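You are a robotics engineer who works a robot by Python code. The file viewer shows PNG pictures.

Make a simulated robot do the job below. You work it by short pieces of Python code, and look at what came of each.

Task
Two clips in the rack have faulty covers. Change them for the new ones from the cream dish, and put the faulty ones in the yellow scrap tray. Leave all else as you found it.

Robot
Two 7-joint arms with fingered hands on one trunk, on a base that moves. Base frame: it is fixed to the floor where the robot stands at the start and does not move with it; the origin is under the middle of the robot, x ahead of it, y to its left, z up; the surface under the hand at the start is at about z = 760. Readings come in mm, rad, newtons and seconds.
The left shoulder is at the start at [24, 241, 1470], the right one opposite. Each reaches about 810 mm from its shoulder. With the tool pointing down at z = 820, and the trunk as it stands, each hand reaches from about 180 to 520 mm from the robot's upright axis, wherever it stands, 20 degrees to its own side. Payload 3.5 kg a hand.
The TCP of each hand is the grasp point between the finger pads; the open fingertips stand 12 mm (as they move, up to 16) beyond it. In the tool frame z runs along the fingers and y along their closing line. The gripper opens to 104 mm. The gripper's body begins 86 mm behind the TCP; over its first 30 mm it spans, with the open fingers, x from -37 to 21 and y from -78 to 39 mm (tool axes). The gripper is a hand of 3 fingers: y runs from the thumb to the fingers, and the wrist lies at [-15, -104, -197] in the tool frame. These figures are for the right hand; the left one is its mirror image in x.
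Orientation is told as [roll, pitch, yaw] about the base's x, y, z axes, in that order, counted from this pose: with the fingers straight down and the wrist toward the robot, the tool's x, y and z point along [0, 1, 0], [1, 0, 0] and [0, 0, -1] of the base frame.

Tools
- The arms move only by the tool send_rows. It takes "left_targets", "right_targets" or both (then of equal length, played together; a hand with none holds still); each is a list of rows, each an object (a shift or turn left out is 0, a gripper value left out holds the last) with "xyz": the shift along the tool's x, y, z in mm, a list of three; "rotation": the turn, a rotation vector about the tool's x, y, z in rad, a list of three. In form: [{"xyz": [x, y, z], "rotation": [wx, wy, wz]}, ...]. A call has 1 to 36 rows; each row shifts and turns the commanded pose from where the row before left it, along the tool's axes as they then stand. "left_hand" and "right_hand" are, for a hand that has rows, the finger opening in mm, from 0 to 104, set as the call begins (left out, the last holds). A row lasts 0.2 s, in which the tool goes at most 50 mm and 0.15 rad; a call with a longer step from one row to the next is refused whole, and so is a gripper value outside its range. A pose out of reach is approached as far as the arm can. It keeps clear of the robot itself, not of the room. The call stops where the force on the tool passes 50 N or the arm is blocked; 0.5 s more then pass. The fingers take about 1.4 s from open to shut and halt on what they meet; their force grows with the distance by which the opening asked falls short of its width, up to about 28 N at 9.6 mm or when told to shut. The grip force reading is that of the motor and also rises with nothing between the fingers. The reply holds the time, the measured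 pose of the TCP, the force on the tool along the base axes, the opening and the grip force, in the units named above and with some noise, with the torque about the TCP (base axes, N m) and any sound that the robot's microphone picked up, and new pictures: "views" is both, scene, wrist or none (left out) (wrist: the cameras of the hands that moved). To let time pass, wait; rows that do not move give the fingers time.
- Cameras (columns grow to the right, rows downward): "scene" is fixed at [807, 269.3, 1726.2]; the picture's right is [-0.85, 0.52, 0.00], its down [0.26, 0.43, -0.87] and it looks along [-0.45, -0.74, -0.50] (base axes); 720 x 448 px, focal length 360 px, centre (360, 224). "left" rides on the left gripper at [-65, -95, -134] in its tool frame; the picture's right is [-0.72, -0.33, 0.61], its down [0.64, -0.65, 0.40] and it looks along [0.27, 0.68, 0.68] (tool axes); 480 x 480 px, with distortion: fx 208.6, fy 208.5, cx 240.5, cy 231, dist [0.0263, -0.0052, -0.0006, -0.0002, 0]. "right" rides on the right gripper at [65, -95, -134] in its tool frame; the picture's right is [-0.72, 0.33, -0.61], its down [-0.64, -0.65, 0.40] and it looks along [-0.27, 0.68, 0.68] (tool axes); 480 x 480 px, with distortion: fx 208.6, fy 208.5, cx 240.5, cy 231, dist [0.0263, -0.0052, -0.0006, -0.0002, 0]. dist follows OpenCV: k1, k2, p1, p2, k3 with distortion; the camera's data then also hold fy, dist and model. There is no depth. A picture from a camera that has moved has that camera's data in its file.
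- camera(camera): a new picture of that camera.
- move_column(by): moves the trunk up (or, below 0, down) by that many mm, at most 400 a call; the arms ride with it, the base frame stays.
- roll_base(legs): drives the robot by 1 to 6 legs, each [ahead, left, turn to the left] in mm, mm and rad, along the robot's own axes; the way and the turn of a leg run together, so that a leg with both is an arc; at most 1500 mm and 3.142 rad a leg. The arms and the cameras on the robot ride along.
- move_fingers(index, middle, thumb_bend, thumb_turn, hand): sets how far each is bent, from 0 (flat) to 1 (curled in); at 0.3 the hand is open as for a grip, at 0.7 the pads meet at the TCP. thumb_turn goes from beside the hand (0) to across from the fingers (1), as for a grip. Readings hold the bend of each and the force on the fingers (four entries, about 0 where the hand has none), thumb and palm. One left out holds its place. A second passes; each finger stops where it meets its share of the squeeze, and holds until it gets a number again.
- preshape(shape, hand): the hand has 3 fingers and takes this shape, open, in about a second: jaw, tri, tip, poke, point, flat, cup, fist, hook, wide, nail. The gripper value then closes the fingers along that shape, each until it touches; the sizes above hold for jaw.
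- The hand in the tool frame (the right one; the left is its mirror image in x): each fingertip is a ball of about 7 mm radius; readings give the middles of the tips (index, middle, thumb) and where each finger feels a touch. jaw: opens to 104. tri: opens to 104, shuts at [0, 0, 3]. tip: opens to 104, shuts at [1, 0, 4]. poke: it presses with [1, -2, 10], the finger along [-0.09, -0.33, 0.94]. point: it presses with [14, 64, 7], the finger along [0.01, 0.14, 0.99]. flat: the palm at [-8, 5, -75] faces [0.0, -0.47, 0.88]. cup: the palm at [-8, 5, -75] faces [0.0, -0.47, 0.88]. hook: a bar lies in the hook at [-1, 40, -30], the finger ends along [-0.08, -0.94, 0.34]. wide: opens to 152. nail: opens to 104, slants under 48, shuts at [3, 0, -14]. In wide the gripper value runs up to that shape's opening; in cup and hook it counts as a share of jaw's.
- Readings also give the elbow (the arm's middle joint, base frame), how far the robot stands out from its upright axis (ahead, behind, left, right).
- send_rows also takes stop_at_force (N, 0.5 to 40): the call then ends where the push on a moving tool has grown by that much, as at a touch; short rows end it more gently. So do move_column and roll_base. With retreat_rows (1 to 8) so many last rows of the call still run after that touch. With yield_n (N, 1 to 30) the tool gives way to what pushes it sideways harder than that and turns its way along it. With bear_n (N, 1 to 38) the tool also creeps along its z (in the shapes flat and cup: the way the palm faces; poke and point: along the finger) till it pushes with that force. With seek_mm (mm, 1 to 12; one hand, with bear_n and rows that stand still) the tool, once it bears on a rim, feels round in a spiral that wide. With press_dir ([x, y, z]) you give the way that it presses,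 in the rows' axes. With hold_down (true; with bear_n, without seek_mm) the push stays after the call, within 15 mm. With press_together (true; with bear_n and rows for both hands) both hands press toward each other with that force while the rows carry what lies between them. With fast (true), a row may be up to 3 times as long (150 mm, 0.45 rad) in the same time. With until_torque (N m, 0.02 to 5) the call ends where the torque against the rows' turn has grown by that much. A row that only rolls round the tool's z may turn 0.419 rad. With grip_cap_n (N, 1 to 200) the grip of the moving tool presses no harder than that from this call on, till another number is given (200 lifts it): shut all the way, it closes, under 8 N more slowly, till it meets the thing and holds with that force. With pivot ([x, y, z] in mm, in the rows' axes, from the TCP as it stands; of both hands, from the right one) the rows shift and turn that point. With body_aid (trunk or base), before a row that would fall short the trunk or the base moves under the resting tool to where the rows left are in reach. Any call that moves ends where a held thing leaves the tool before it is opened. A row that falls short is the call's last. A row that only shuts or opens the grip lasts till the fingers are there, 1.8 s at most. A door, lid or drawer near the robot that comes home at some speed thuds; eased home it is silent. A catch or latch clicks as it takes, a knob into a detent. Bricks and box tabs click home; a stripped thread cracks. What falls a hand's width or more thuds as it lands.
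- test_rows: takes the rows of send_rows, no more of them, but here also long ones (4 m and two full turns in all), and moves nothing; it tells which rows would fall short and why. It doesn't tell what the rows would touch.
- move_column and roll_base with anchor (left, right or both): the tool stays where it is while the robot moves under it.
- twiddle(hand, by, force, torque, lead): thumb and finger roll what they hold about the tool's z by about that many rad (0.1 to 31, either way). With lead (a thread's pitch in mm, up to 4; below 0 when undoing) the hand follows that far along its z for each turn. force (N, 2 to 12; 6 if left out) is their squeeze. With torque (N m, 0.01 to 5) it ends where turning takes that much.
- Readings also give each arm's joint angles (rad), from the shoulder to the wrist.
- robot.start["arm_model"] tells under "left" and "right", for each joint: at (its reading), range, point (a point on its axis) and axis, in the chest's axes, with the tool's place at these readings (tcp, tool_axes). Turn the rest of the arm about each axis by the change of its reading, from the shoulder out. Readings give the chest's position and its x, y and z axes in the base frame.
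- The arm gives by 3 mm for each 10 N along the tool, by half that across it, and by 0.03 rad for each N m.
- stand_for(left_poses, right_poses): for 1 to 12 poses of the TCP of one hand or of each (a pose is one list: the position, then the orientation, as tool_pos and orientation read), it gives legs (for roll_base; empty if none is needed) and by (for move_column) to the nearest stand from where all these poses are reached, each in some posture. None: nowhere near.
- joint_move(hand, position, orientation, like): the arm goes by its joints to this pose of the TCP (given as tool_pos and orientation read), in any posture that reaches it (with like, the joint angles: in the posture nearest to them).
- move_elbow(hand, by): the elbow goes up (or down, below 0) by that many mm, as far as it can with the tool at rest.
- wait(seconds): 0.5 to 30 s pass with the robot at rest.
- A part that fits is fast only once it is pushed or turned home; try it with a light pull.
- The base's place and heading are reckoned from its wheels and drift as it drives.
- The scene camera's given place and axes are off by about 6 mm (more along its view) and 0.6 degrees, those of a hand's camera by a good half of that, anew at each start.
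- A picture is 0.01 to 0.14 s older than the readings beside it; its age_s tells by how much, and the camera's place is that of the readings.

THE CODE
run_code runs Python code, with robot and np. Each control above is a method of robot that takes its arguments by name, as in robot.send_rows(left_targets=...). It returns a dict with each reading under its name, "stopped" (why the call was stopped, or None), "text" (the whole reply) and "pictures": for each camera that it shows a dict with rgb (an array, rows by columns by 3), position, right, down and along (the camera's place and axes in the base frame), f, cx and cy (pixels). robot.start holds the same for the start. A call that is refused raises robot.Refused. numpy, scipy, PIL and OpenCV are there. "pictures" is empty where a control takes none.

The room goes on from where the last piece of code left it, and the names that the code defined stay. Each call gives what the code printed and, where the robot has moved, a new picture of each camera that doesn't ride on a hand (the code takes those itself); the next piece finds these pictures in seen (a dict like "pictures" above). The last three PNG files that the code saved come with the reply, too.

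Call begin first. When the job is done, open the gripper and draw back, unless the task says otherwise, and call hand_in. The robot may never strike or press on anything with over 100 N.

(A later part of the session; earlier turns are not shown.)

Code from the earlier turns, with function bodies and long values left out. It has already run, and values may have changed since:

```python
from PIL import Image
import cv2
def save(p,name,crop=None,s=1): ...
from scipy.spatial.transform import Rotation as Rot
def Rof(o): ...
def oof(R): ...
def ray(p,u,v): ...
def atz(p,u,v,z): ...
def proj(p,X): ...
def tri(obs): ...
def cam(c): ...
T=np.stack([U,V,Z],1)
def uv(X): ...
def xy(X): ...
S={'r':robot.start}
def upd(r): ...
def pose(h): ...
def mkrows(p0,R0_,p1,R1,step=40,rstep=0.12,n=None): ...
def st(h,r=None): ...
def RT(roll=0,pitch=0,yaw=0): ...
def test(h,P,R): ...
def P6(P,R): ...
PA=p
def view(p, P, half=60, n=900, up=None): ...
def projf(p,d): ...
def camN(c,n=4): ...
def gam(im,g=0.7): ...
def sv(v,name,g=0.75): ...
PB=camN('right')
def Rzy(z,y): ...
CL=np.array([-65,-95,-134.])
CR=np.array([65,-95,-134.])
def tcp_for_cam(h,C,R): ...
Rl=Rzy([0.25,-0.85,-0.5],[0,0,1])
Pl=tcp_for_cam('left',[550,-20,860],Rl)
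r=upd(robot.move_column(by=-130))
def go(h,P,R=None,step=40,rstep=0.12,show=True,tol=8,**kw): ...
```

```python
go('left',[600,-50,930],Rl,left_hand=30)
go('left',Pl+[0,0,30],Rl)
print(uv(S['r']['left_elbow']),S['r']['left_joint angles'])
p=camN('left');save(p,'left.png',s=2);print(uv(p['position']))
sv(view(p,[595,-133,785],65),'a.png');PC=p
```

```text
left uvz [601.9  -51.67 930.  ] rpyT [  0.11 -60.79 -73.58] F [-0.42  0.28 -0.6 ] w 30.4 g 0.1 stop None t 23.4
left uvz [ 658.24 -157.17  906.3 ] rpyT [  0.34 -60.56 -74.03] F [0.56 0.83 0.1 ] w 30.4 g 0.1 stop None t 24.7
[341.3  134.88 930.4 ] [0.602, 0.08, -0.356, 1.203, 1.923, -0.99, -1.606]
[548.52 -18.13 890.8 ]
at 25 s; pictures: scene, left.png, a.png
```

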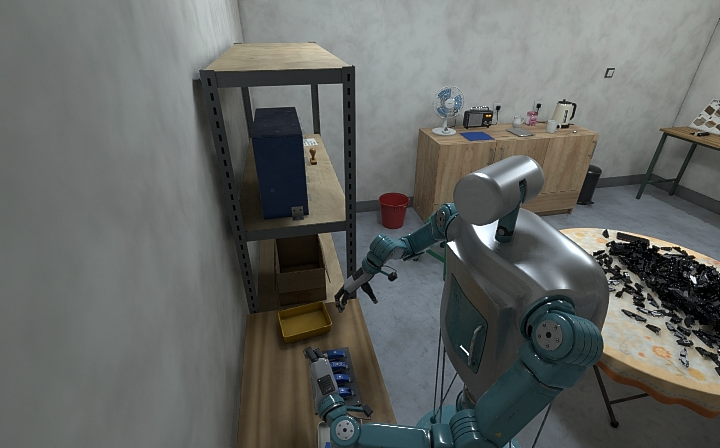

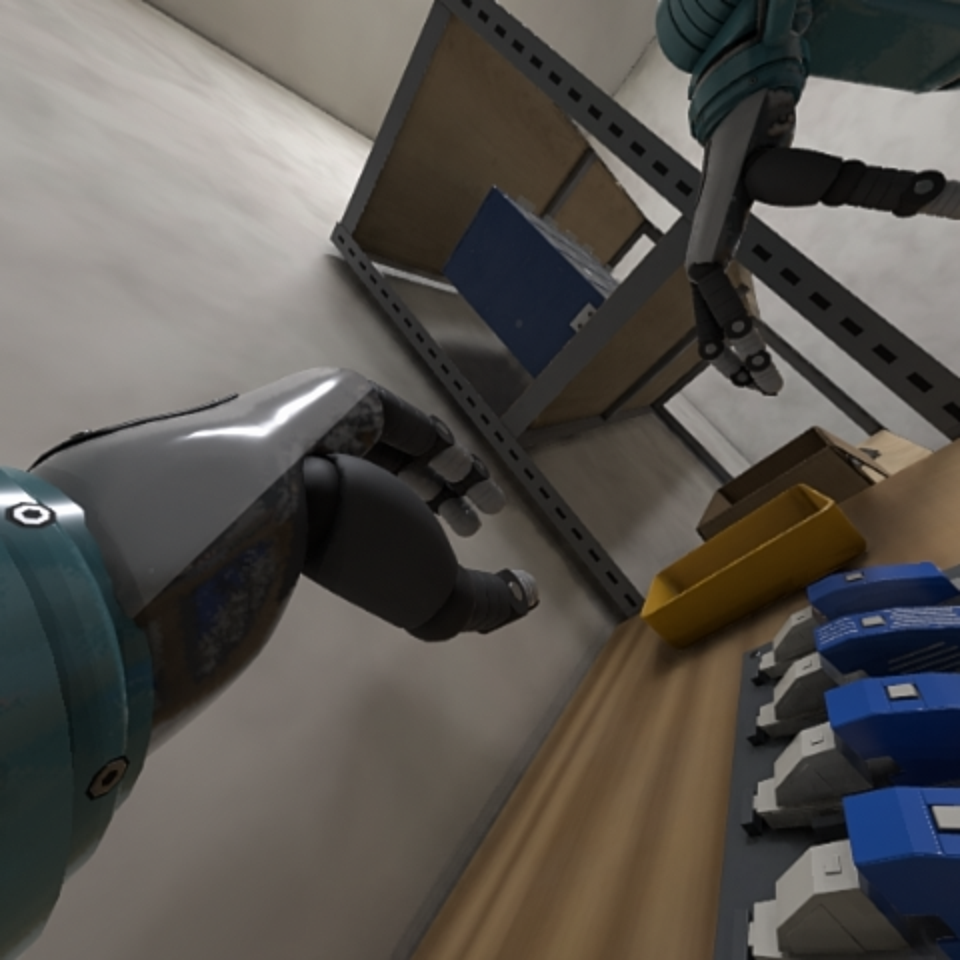

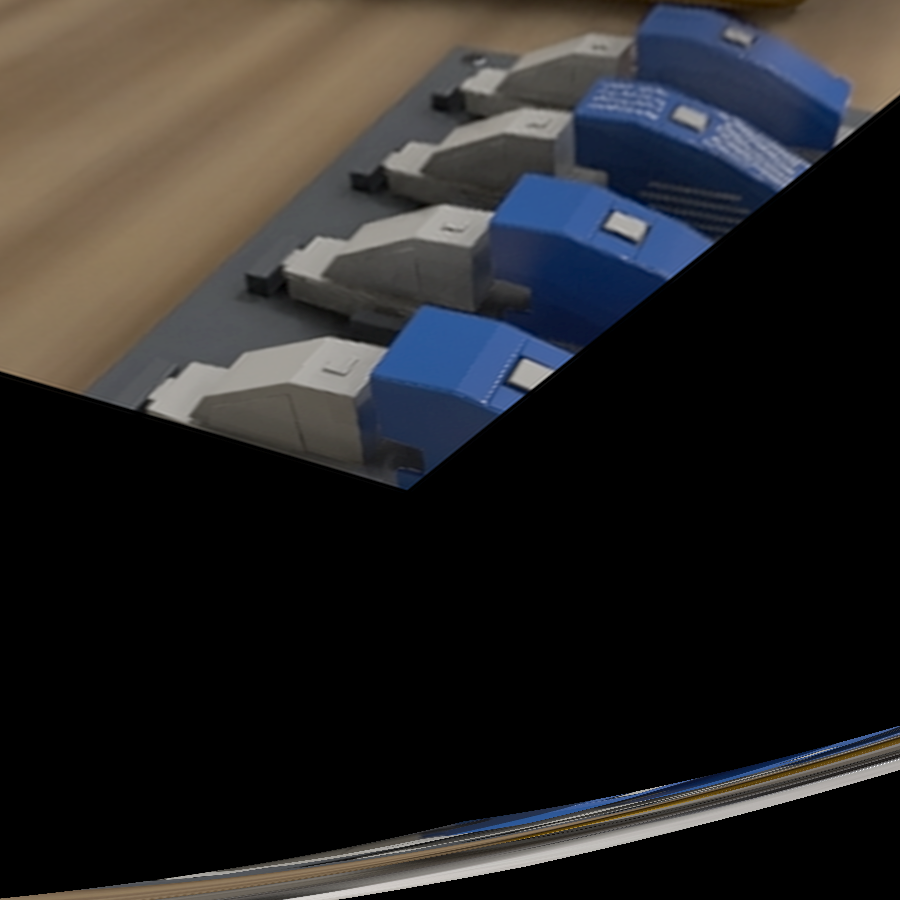

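```python
Rl=Rzy([0.05,-0.80,-0.60],[0,0,1])
Pl=tcp_for_cam('left',[555,-5,845],Rl);print(Pl)
go('left',Pl+[0,0,25],Rl,left_hand=10)
go('left',Pl,Rl,step=10,stop_at_force=5)
print(uv(S['r']['left_elbow']),S['r']['left_joint angles'])
p=camN('left');save(p,'left.png',s=2);print(uv(p['position']))
sv(view(p,[590,-133,785],60),'a.png');PC=p
```

```text
[ 630.12 -164.83  840.75]
left uvz [ 628.52 -163.66  866.4 ] rpyT [ -0.23 -52.71 -86.24] F [0.06 0.13 0.1 ] w 11.2 g 0.1 stop None t 25.8
left uvz [ 630.07 -165.98  840.3 ] rpyT [  0.46 -53.57 -86.7 ] F [-0.45  0.69  0.5 ] w 10.3 g 0.1 stop None t 27.5
[370.76 125.18 951.3 ] [0.726, 0.047, -0.428, 0.864, 1.913, -1.225, -1.761]
[556.24  -5.99 844.5 ]
at 27 s; pictures: scene, left.png, a.png
```

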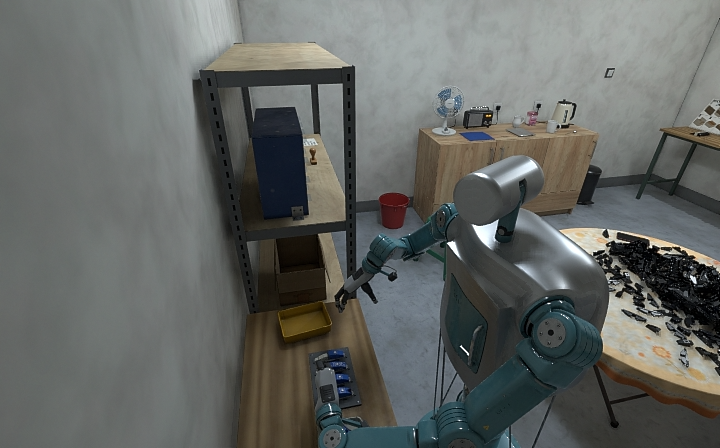

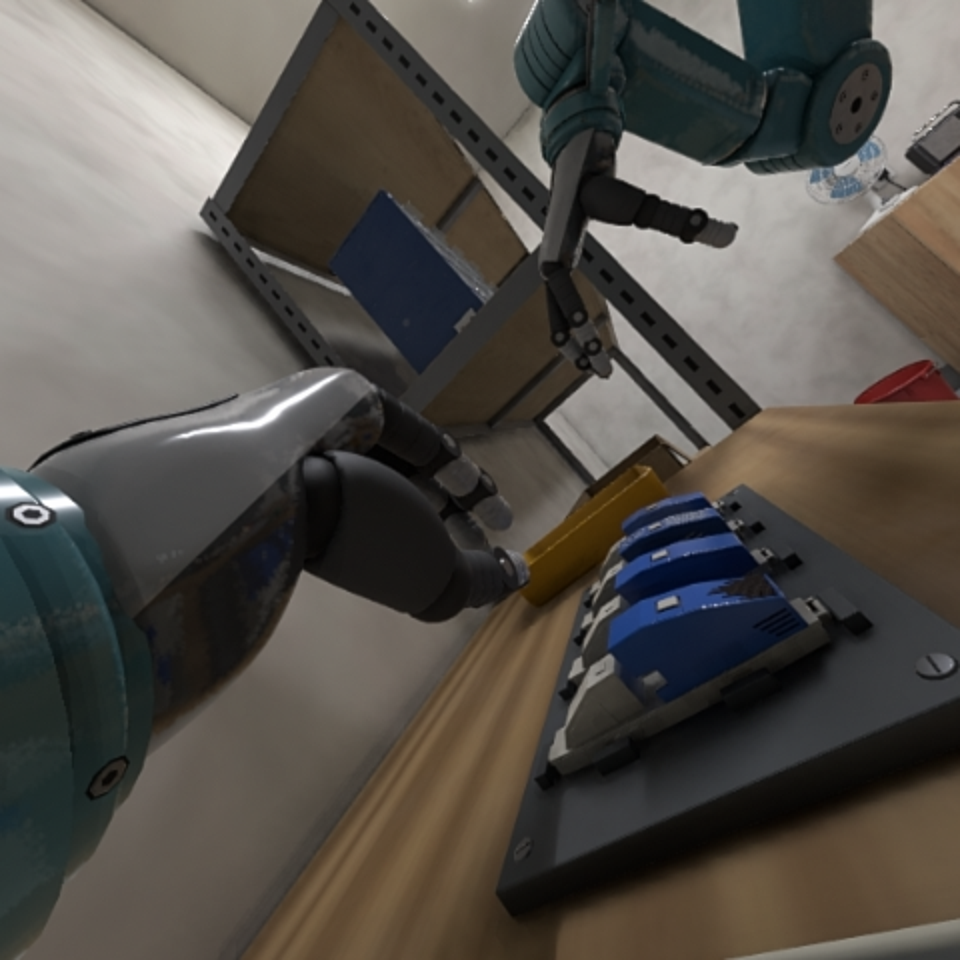

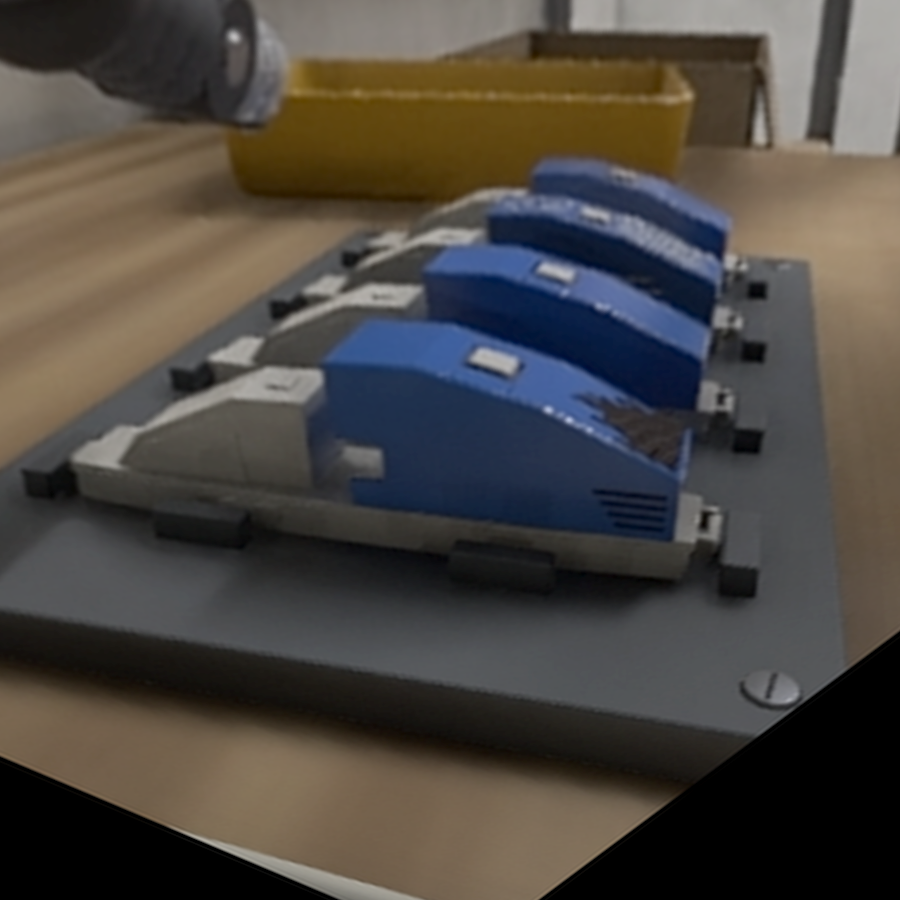

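```python
Pl=tcp_for_cam('left',[568,-50,830],Rl);print(Pl)
go('left',Pl,Rl,step=10,stop_at_force=4)
p=camN('left',6);save(p,'left.png',s=2);print(uv(p['position']))
sv(view(p,[590,-133,783],50,1000),'a.png',0.6);PD=p
sv(view(p,[593,-128,786],20,1000),'b.png',0.6)
```

```text
[ 643.12 -209.83  825.75]
left uvz [ 643.32 -209.87  826.6 ] rpyT [ -0.29 -53.   -86.3 ] F [-0.02 -0.54  0.8 ] w 10.3 g 0.1 stop None t 29.9
[568.97 -49.   831.1 ]
at 30 s; pictures: scene, left.png, a.png, b.png
```

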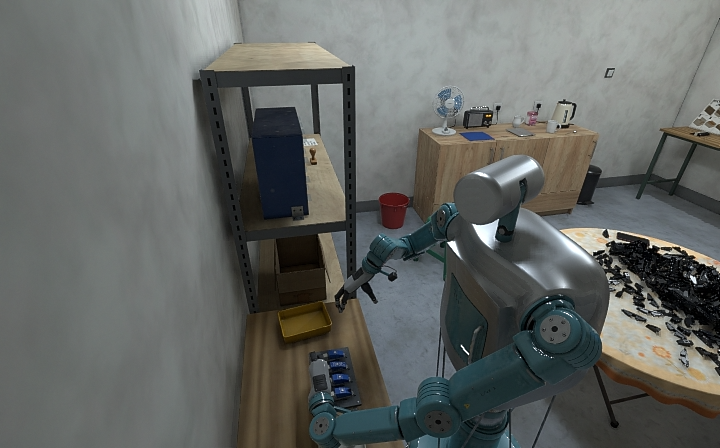

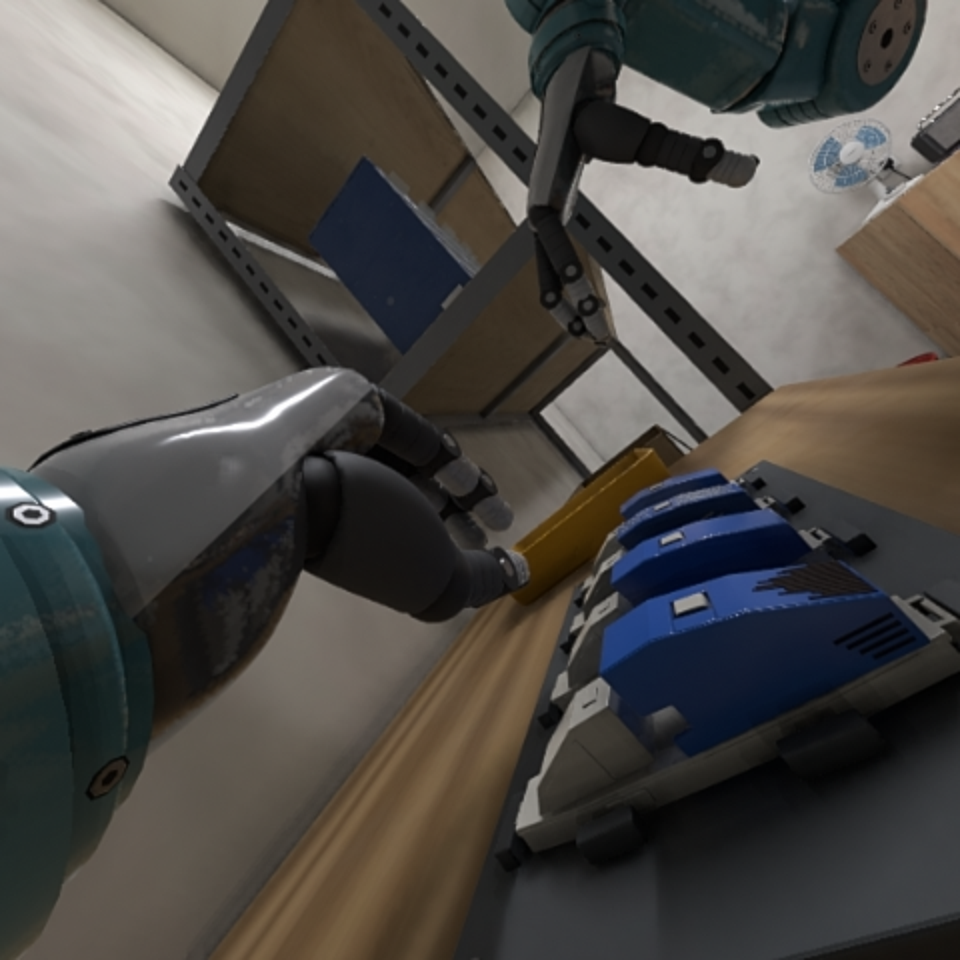

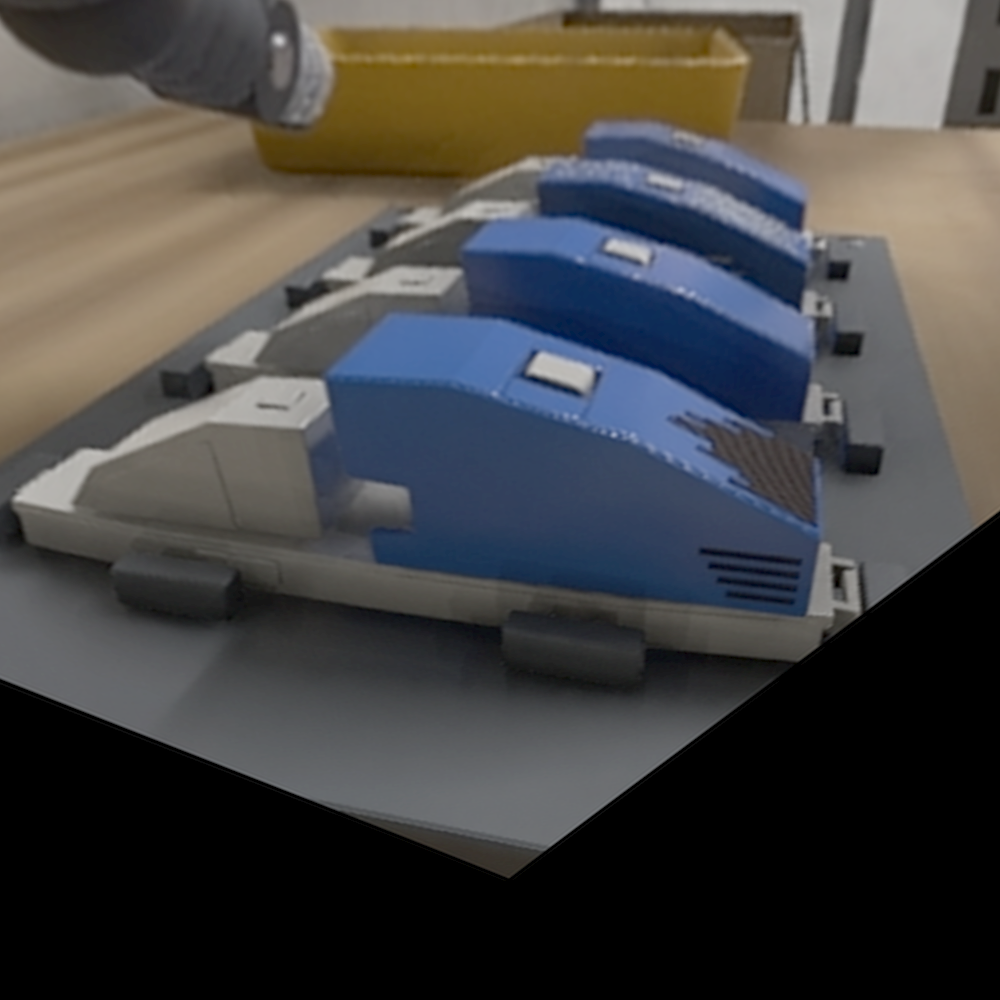

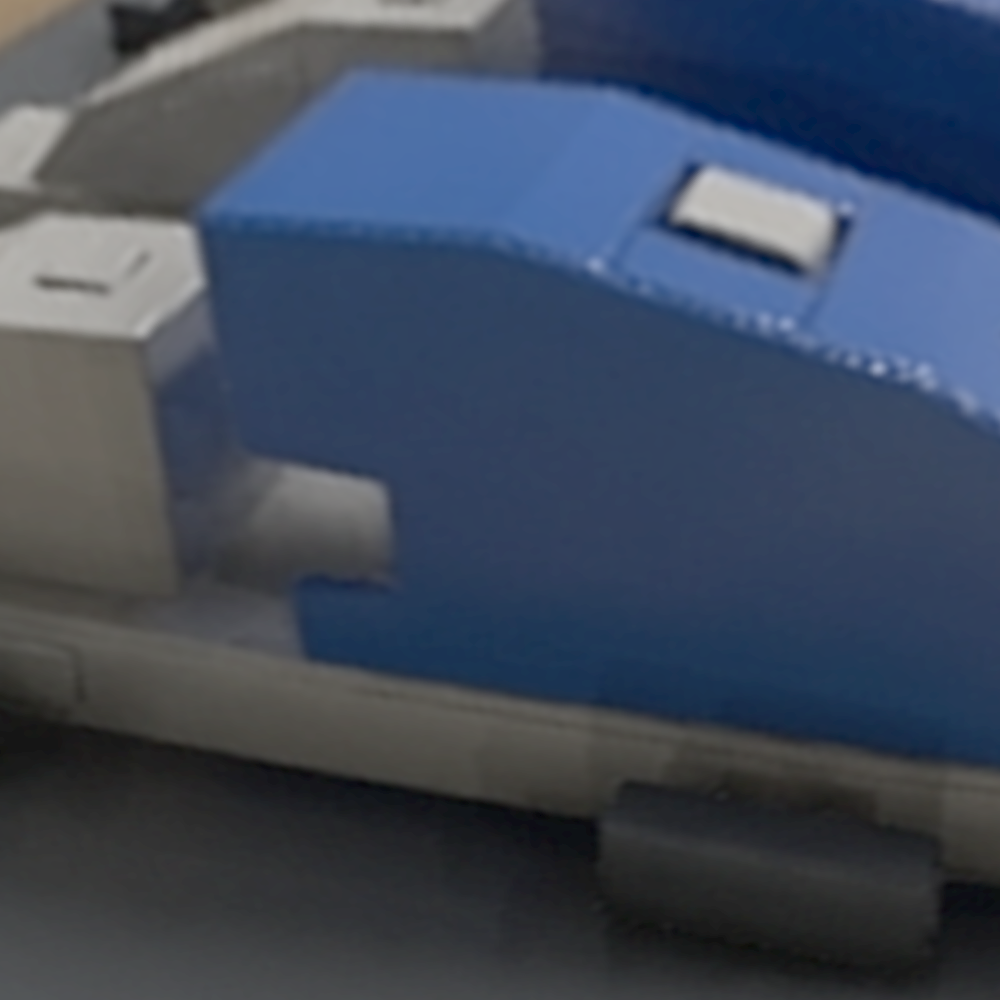

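```python
import pickle
def wait(s=0.5): return upd(robot.wait(seconds=s))
VIEWS=[]
def shot(h,n=3):
    ps=[];rs=[]
    for i in range(n):
        r=robot.camera(camera=h);ps.append(r['pictures'][h]);rs.append(r)
    p=dict(ps[0]);p['rgb']=np.mean([np.asarray(q['rgb'],float) for q in ps],0).round().astype(np.uint8)
    for k in ['position','right','down','along']: p[k]=np.mean([q[k] for q in ps],0)
    p['h']=h;p['sd']=np.std([q['position'] for q in ps],0)
    return p
print(robot.camera(camera='left').keys())
for q,h in [(PA,'right'),(PB,'right'),(PC,'left'),(PD,'left')]:
    q['h']=h;VIEWS.append(q)
go('left',Pl+[-10,30,50],Rl)
for P,R in [([600,-110,860],RT(0,-20,-90)),([610,-110,850],RT(0,0,-50)),([590,-70,850],RT(0,0,-10)),([590,-10,850],RT(0,-10,10))]:
    go('left',P,R);wait();p=shot('left');VIEWS.append(p);print(p['sd'])
Image.fromarray(np.vstack([np.hstack([VIEWS[i]['rgb'],VIEWS[i+1]['rgb']]) for i in (4,6)])).save('a.png')
```

```text
dict_keys(['stopped', 'text', 'taken', 'pictures'])
left uvz [ 632.53 -180.59  875.2 ] rpyT [ -0.46 -52.77 -86.12] F [0.25 0.51 0.7 ] w 10.3 g 0.0 stop None t 30.8
left uvz [ 600.85 -107.66  858.7 ] rpyT [  0.29 -20.4  -89.96] F [-0.3   0.85  0.3 ] w 10.3 g 0.0 stop None t 32.2
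[0. 0. 0.]
left uvz [ 610.46 -111.5   851.  ] rpyT [ -0.11  -0.17 -50.03] F [ 0.05  1.08 -1.1 ] w 10.3 g 0.1 stop None t 34.7
[0. 0. 0.]
left uvz [589.09 -70.14 850.8 ] rpyT [-0.17 -0.29 -9.69] F [-0.26  0.44  0.4 ] w 10.3 g 0.1 stop None t 36.7
[0. 0. 0.]
left uvz [590.6   -9.11 850.2 ] rpyT [ 0.23 -9.8   9.9 ] F [ 0.63  0.33 -0.2 ] w 10.3 g 0.1 stop None t 38.4
[0. 0. 0.]
at 39 s; pictures: scene, a.png
```

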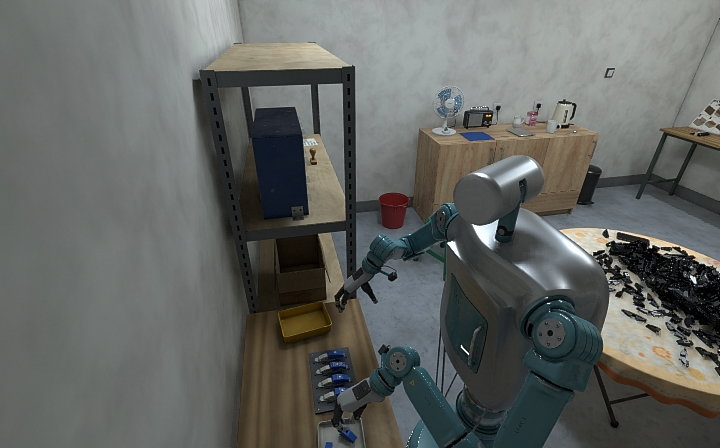

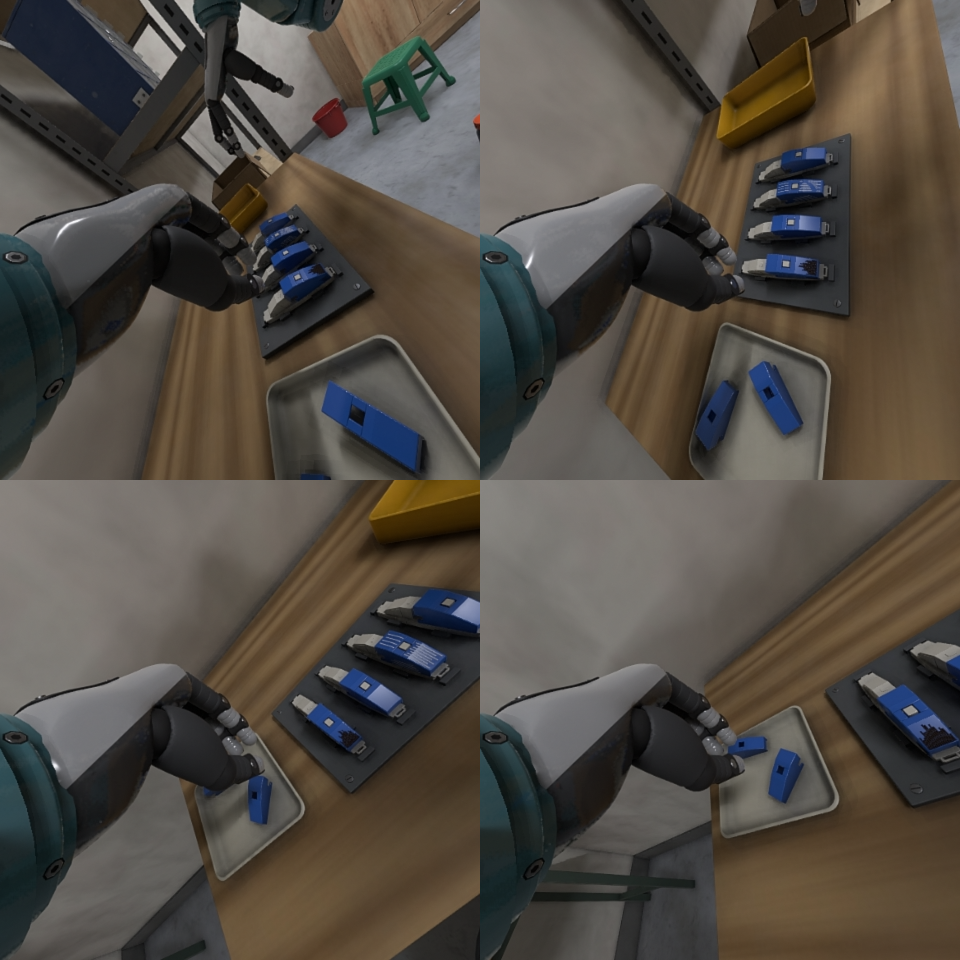

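```python
go('left',[560,150,880],RT(0,-20,0))
go('right',[560,-280,890],RT(0,0,20),right_hand=30)
for P,R in [([590,-240,850],RT(0,0,40)),([585,-225,840],RT(0,0,90)),([585,-133,840],RT(0,0,90)),([610,-140,850],RT(0,-25,90))]:
    test('right',P,R)
    go('right',P,R);wait();p=shot('right');VIEWS.append(p);print(uv(S['r']['right_elbow']),S['r']['right_joint angles'])
Image.fromarray(np.vstack([np.hstack([VIEWS[i]['rgb'],VIEWS[i+1]['rgb']]) for i in (8,10)])).save('a.png')
```

```text
left uvz [559.63 150.42 878.8 ] rpyT [ -0.17 -19.88  -0.01] F [ 0.3  -0.85 -0.1 ] w 10.3 g 0.1 stop None t 40.4
right uvz [ 557.34 -279.61  891.1 ] rpyT [-0.   -0.23 20.1 ] F [ 0.36 -0.72  0.5 ] w 40.9 g 0.1 stop None t 41.6
every row is in reach
right fingertips at the last pose, as now bent (base frame): [[499.0, -407.0, 846.0], [505.0, -423.0, 846.0], [454.0, -431.0, 847.0]]
right uvz [ 591.  -240.8  850.4] rpyT [ 0.11  0.   39.87] F [ 0.05 -1.04 -0.3 ] w 28.6 g 0.1 stop None t 42.9
[ 323.48 -492.88  957.3 ] [0.606, 0.532, -0.628, 1.977, 0.686, -1.332, 0.108]
every row is in reach
right fingertips at the last pose, as now bent (base frame): [[480.0, -382.0, 835.0], [496.0, -388.0, 835.0], [471.0, -427.0, 837.0]]
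right uvz [ 584.71 -224.04  840.2 ] rpyT [ 0.17  0.06 90.35] F [ 0.   0.  -0.5] w 28.5 g 0.0 stop None t 45.4
[ 371.49 -484.44  991.  ] [0.834, 0.499, -0.747, 1.6, 1.309, -1.398, -0.874]
every row is in reach
right fingertips at the last pose, as now bent (base frame): [[511.0, -297.0, 835.0], [527.0, -302.0, 835.0], [501.0, -341.0, 836.0]]
right uvz [ 586.92 -133.84  839.2 ] rpyT [ 0.23  0.23 90.17] F [ 0.7  -0.18 -0.5 ] w 28.5 g 0.1 stop None t 47.0
[ 397.4  -423.77  984.9 ] [0.895, 0.291, -0.845, 1.513, 1.18, -1.36, -0.752]
every row is in reach
right fingertips at the last pose, as now bent (base frame): [[530.0, -311.0, 856.0], [546.0, -316.0, 856.0], [522.0, -351.0, 837.0]]
right uvz [ 609.74 -139.41  849.2 ] rpyT [ -0.17 -25.15  89.89] F [ 0.09  0.03 -0.1 ] w 28.5 g 0.1 stop None t 48.8
[ 371.53 -436.43  960.3 ] [0.759, 0.314, -0.606, 1.361, 1.545, -1.227, -1.175]
at 49 s; pictures: scene, a.png
```

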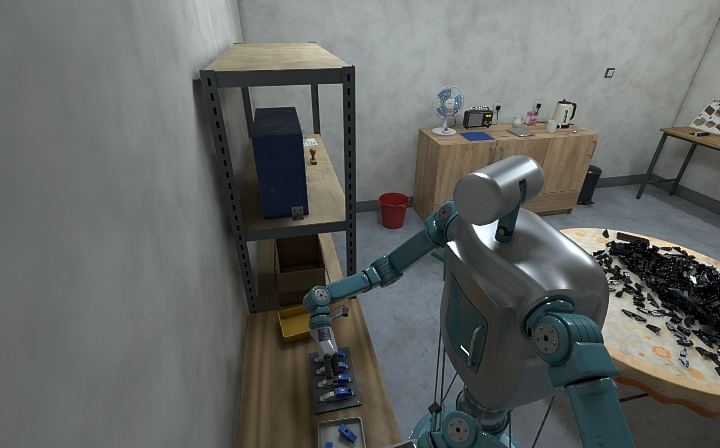

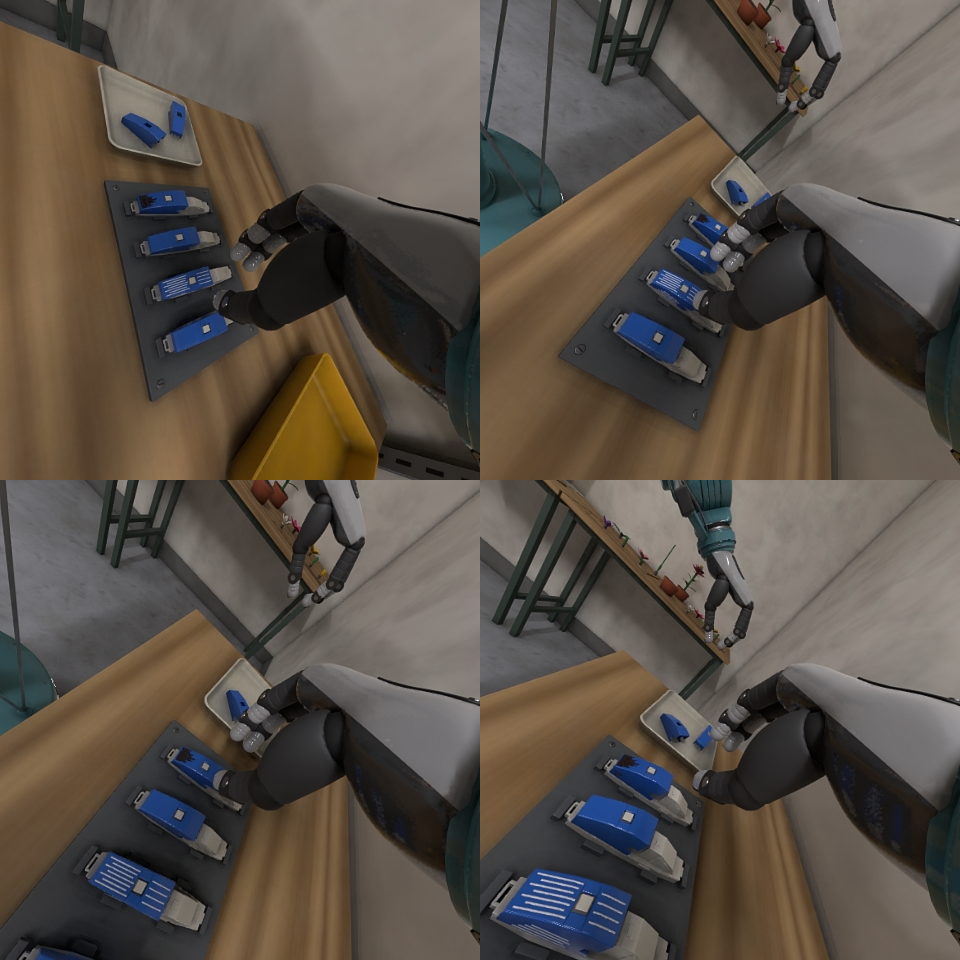

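```python
def ortho(p,C,hu=15,hv=15,s=5):
    # top view: picture up = +u, picture right = -v
    gx,gy=np.meshgrid(np.arange(-hv*s,hv*s)/s,np.arange(-hu*s,hu*s)/s)
    P=np.stack([C[0]-gy,C[1]-gx,np.full_like(gx,C[2])],-1)@T.T
    d=P-p['position'];m=projf(p,d)
    bad=(d@p['along']<=0.4*np.linalg.norm(d,axis=-1))
    m[bad]=-10
    return cv2.remap(np.asarray(p['rgb']).astype(np.uint8),m[...,0].astype(np.float32),m[...,1].astype(np.float32),cv2.INTER_CUBIC)
F={'s1':[585,-133,793],'s2':[585,-179,793],'s3':[585,-225,793],'s4':[585,-271,793],'nl':[545,-106,767],'fl':[658,-106,767],'nr':[545,-298,767],'fr':[658,-298,767]}
sheet=np.vstack([np.hstack([np.pad(ortho(p,F[k],12,12,4),((1,1),(1,1),(0,0))) for p in VIEWS]) for k in F])
Image.fromarray(gam(sheet)).save('a.png')
```

```text
at 49 s; pictures: a.png
```

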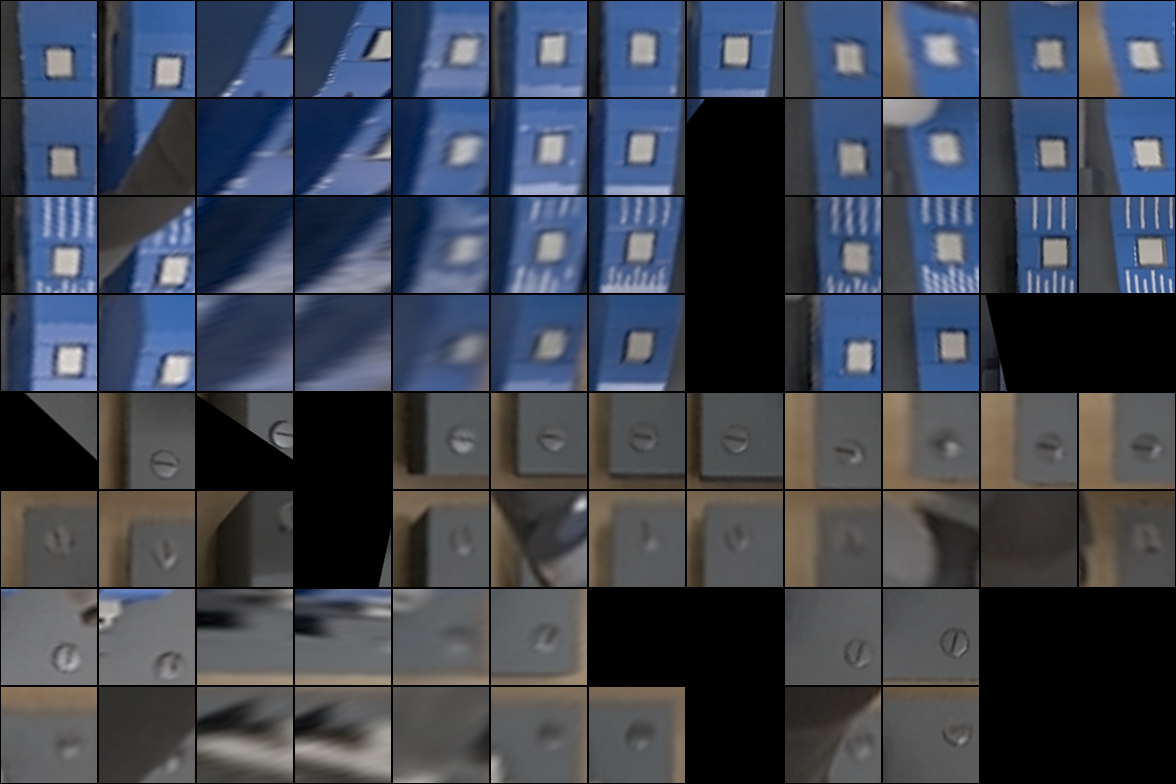

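```python
from scipy.optimize import least_squares
picks={'s1':{0:(59,62),1:(168,71),4:(463,50),5:(552,48),6:(643,48),7:(735,50),8:(850,58),9:(940,49),10:(1049,53),11:(1144,54)},
's2':{0:(63,161),4:(464,149),5:(551,148),6:(641,148),8:(853,158),9:(945,148),10:(1052,152),11:(1148,152)},
's3':{0:(66,261),1:(173,269),4:(464,248),5:(550,247),6:(640,247),8:(856,257),9:(949,247),10:(1055,252),11:(1152,252)},
's4':{0:(69,360),1:(175,369),4:(465,347),5:(550,346),6:(639,346),8:(859,356),9:(953,346)},
'nl':{1:(164,464),2:(283,434),4:(461,440),5:(552,439),6:(643,437),7:(735,439),8:(849,453),10:(1049,447),11:(1146,447)},
'fl':{0:(59,541),1:(166,551),4:(461,540),6:(646,537),7:(736,537),8:(848,539),11:(1145,537)},
'nr':{0:(66,657),1:(169,665),5:(546,638),8:(858,654),9:(955,642)},
'fr':{0:(68,745),5:(551,735),6:(639,735),9:(957,734)}}
OBS=[]
for j,k in enumerate(F):
    for i,(x,y) in picks[k].items():
        P=np.array(F[k])+[-(y-98*j-49)/4,-(x-98*i-49)/4,0]
        OBS.append((k,i,projf(VIEWS[i],xy(P)-VIEWS[i]['position'])))
# low side views, picked in the zoomed pictures
vv=view(PC,[590,-133,785],60)
for k,(x,y) in {'s1':(495,359),'s2':(556,269),'s3':(596,213)}.items(): OBS.append((k,2,projf(PC,ray(vv,x,y)[1])))
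vv=view(PD,[590,-133,783],50,1000)
for k,(x,y) in {'s1':(562,369),'s2':(628,249),'s3':(666,180)}.items(): OBS.append((k,3,projf(PD,ray(vv,x,y)[1])))
CAL={'left':np.zeros(6),'right':np.zeros(6)}
def fix(p,cal=None):
    c=(cal or CAL)[p['h']];B=np.stack([p['right'],p['down'],p['along']],1)
    u_,s_,vt=np.linalg.svd(B);B=u_@vt
    q=dict(p);q['position']=np.array(p['position'])+B@c[:3];B2=B@Rot.from_rotvec(c[3:]/100).as_matrix()
    q['right'],q['down'],q['along']=B2.T;return q
keys=list(F)
def res(x,full=False):
    cal={'left':x[:6],'right':x[6:12]};X=x[12:].reshape(-1,3)
    fv=[fix(p,cal) for p in VIEWS]
    r=[projf(fv[i],xy(X[keys.index(k)])-fv[i]['position'])-m for k,i,m in OBS]
    if full:return r
    return np.concatenate([np.ravel(r)/0.4,x[:3]/3,x[3:6]/0.6,x[6:9]/3,x[9:12]/0.6])
sol=least_squares(res,np.concatenate([np.zeros(12),np.ravel([F[k] for k in keys])]),loss='soft_l1')
x=sol.x;CAL={'left':x[:6],'right':x[6:12]};print(CAL)
F2={k:x[12:].reshape(-1,3)[j] for j,k in enumerate(keys)}
for k in F2:print(k,F2[k])
r=res(x,True)
for i in range(len(VIEWS)):
    e=np.array([a for a,o in zip(r,OBS) if o[1]==i]);print(i,e.mean(0),e.std(0))
sheet=np.vstack([np.hstack([np.pad(ortho(fix(p),F2[k],8,8,6),((1,1),(1,1),(0,0))) for p in VIEWS]) for k in F])
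sheet[49::98,:,0]=255;sheet[:,49::98,0]=255
Image.fromarray(gam(sheet)).save('a.png')
```

```text
{'left': array([-0.25, -2.96, -6.08, -0.68, -0.2 ,  0.12]), 'right': array([ 0.75, -4.02,  2.96, -0.52, -0.5 , -0.93])}
s1 [ 582.66 -136.05  795.5 ]
s2 [ 582.56 -182.03  795.79]
s3 [ 582.3  -228.2   795.95]
s4 [ 582.23 -273.98  796.25]
nl [ 543.07 -109.04  768.36]
fl [ 657.54 -108.66  768.29]
nr [ 542.59 -301.25  769.26]
fr [ 656.64 -300.93  769.45]
0 [-0.19  0.4 ] [0.21 0.16]
1 [ 0.11 -0.97] [0.08 0.31]
2 [1.37 0.26] [0.51 0.26]
3 [-0.62 -0.15] [0.14 0.23]
4 [-0.06 -0.73] [0.16 0.08]
5 [-0.17 -0.03] [0.21 0.19]
6 [0.18 0.25] [0.25 0.23]
7 [-0.11  0.29] [0.06 0.06]
8 [ 0.26 -0.34] [0.22 0.15]
9 [-0.26  0.18] [0.34 0.21]
10 [0.38 0.47] [0.17 0.18]
11 [-0.16  0.13] [0.15 0.51]
at 49 s; pictures: a.png
```

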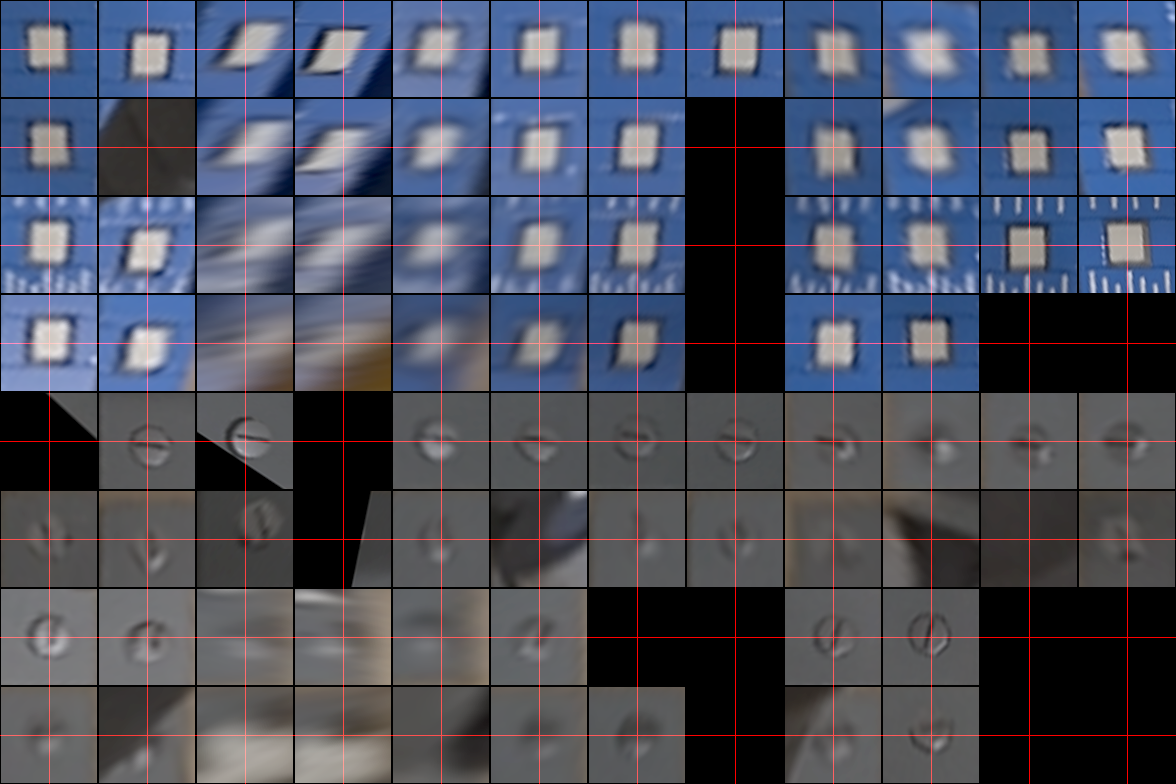

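```python
def adj(p,c):
    B=np.stack([p['right'],p['down'],p['along']],1);q=dict(p);q['position']=p['position']+B@c[:3]
    q['right'],q['down'],q['along']=(B@Rot.from_rotvec(c[3:]/100).as_matrix()).T;return q
def refine(p,obs):
    def f(c):
        q=adj(p,c);return np.concatenate([np.ravel([projf(q,xy(F2[k])-q['position'])-m for k,m in obs])/0.25,c[:3]/0.5,c[3:]/0.3])
    return adj(p,least_squares(f,np.zeros(6),loss='soft_l1').x)
FV=[refine(fix(p),[(k,m) for k,j,m in OBS if j==i]) for i,p in enumerate(VIEWS)]
def plane(p,C,ex,ey,hx,hy,s=8,grid=5,g=0.65,lab=None):
    # picture right = ex, picture up = ey (table coords)
    ex=np.array(ex,float);ey=np.array(ey,float);C=np.array(C,float)
    gx,gy=np.meshgrid(np.arange(-hx*s,hx*s)/s,np.arange(-hy*s,hy*s)/s)
    P=(C+gx[...,None]*ex-gy[...,None]*ey)@T.T
    d=P-p['position'];m=projf(p,d);m[d@p['along']<=0.4*np.linalg.norm(d,axis=-1)]=-10
    im=gam(cv2.remap(np.asarray(p['rgb']).astype(np.uint8),m[...,0].astype(np.float32),m[...,1].astype(np.float32),cv2.INTER_CUBIC),g).copy()
    if grid:
        ov=im.copy();cx=C@ex;cy=C@ey;sx=np.sign(ex[np.argmax(abs(ex))]);sy=np.sign(ey[np.argmax(abs(ey))])
        xs=np.arange(np.ceil((cx-hx)/grid)*grid,cx+hx,grid);ys=np.arange(np.ceil((cy-hy)/grid)*grid,cy+hy,grid)
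        for a in xs: X=int(round((a-cx+hx)*s));cv2.line(ov,(X,0),(X,im.shape[0]),(255,255,0),1)
        for a in ys: Y=int(round((hy-(a-cy))*s));cv2.line(ov,(0,Y),(im.shape[1],Y),(255,255,0),1)
        im=cv2.addWeighted(im,0.8,ov,0.2,0)
        for a in xs:
            if round(a)%10==0: cv2.putText(im,'%d'%round(a*sx),(int((a-cx+hx)*s)-12,12),0,0.4,(255,255,0),1)
        for a in ys:
            if round(a)%10==0: cv2.putText(im,'%d'%round(a*sy),(2,int((hy-(a-cy))*s)+4),0,0.4,(255,255,0),1)
    return im
def out(im,n): Image.fromarray(im).save(n)
out(np.vstack([plane(FV[3],[595,-127.3,783],[-1,0,0],[0,0,1],55,20,10),plane(FV[2],[595,-127.3,783],[-1,0,0],[0,0,1],55,20,10)]),'a.png')
out(np.vstack([plane(FV[10],[595,-228.2,796.5],[-1,0,0],[0,-1,0],55,16,10),plane(FV[7],[595,-136,796.5],[-1,0,0],[0,-1,0],55,16,10),plane(FV[7],[595,-136,775],[-1,0,0],[0,-1,0],55,16,10)]),'b.png')
out(np.vstack([plane(FV[11],[595,-228.2-8.7,783],[1,0,0],[0,0,1],55,20,10),plane(FV[11],[595,-182-8.7,783],[1,0,0],[0,0,1],55,20,10)]),'c.png')
```

```text
at 49 s; pictures: a.png, b.png, c.png
```

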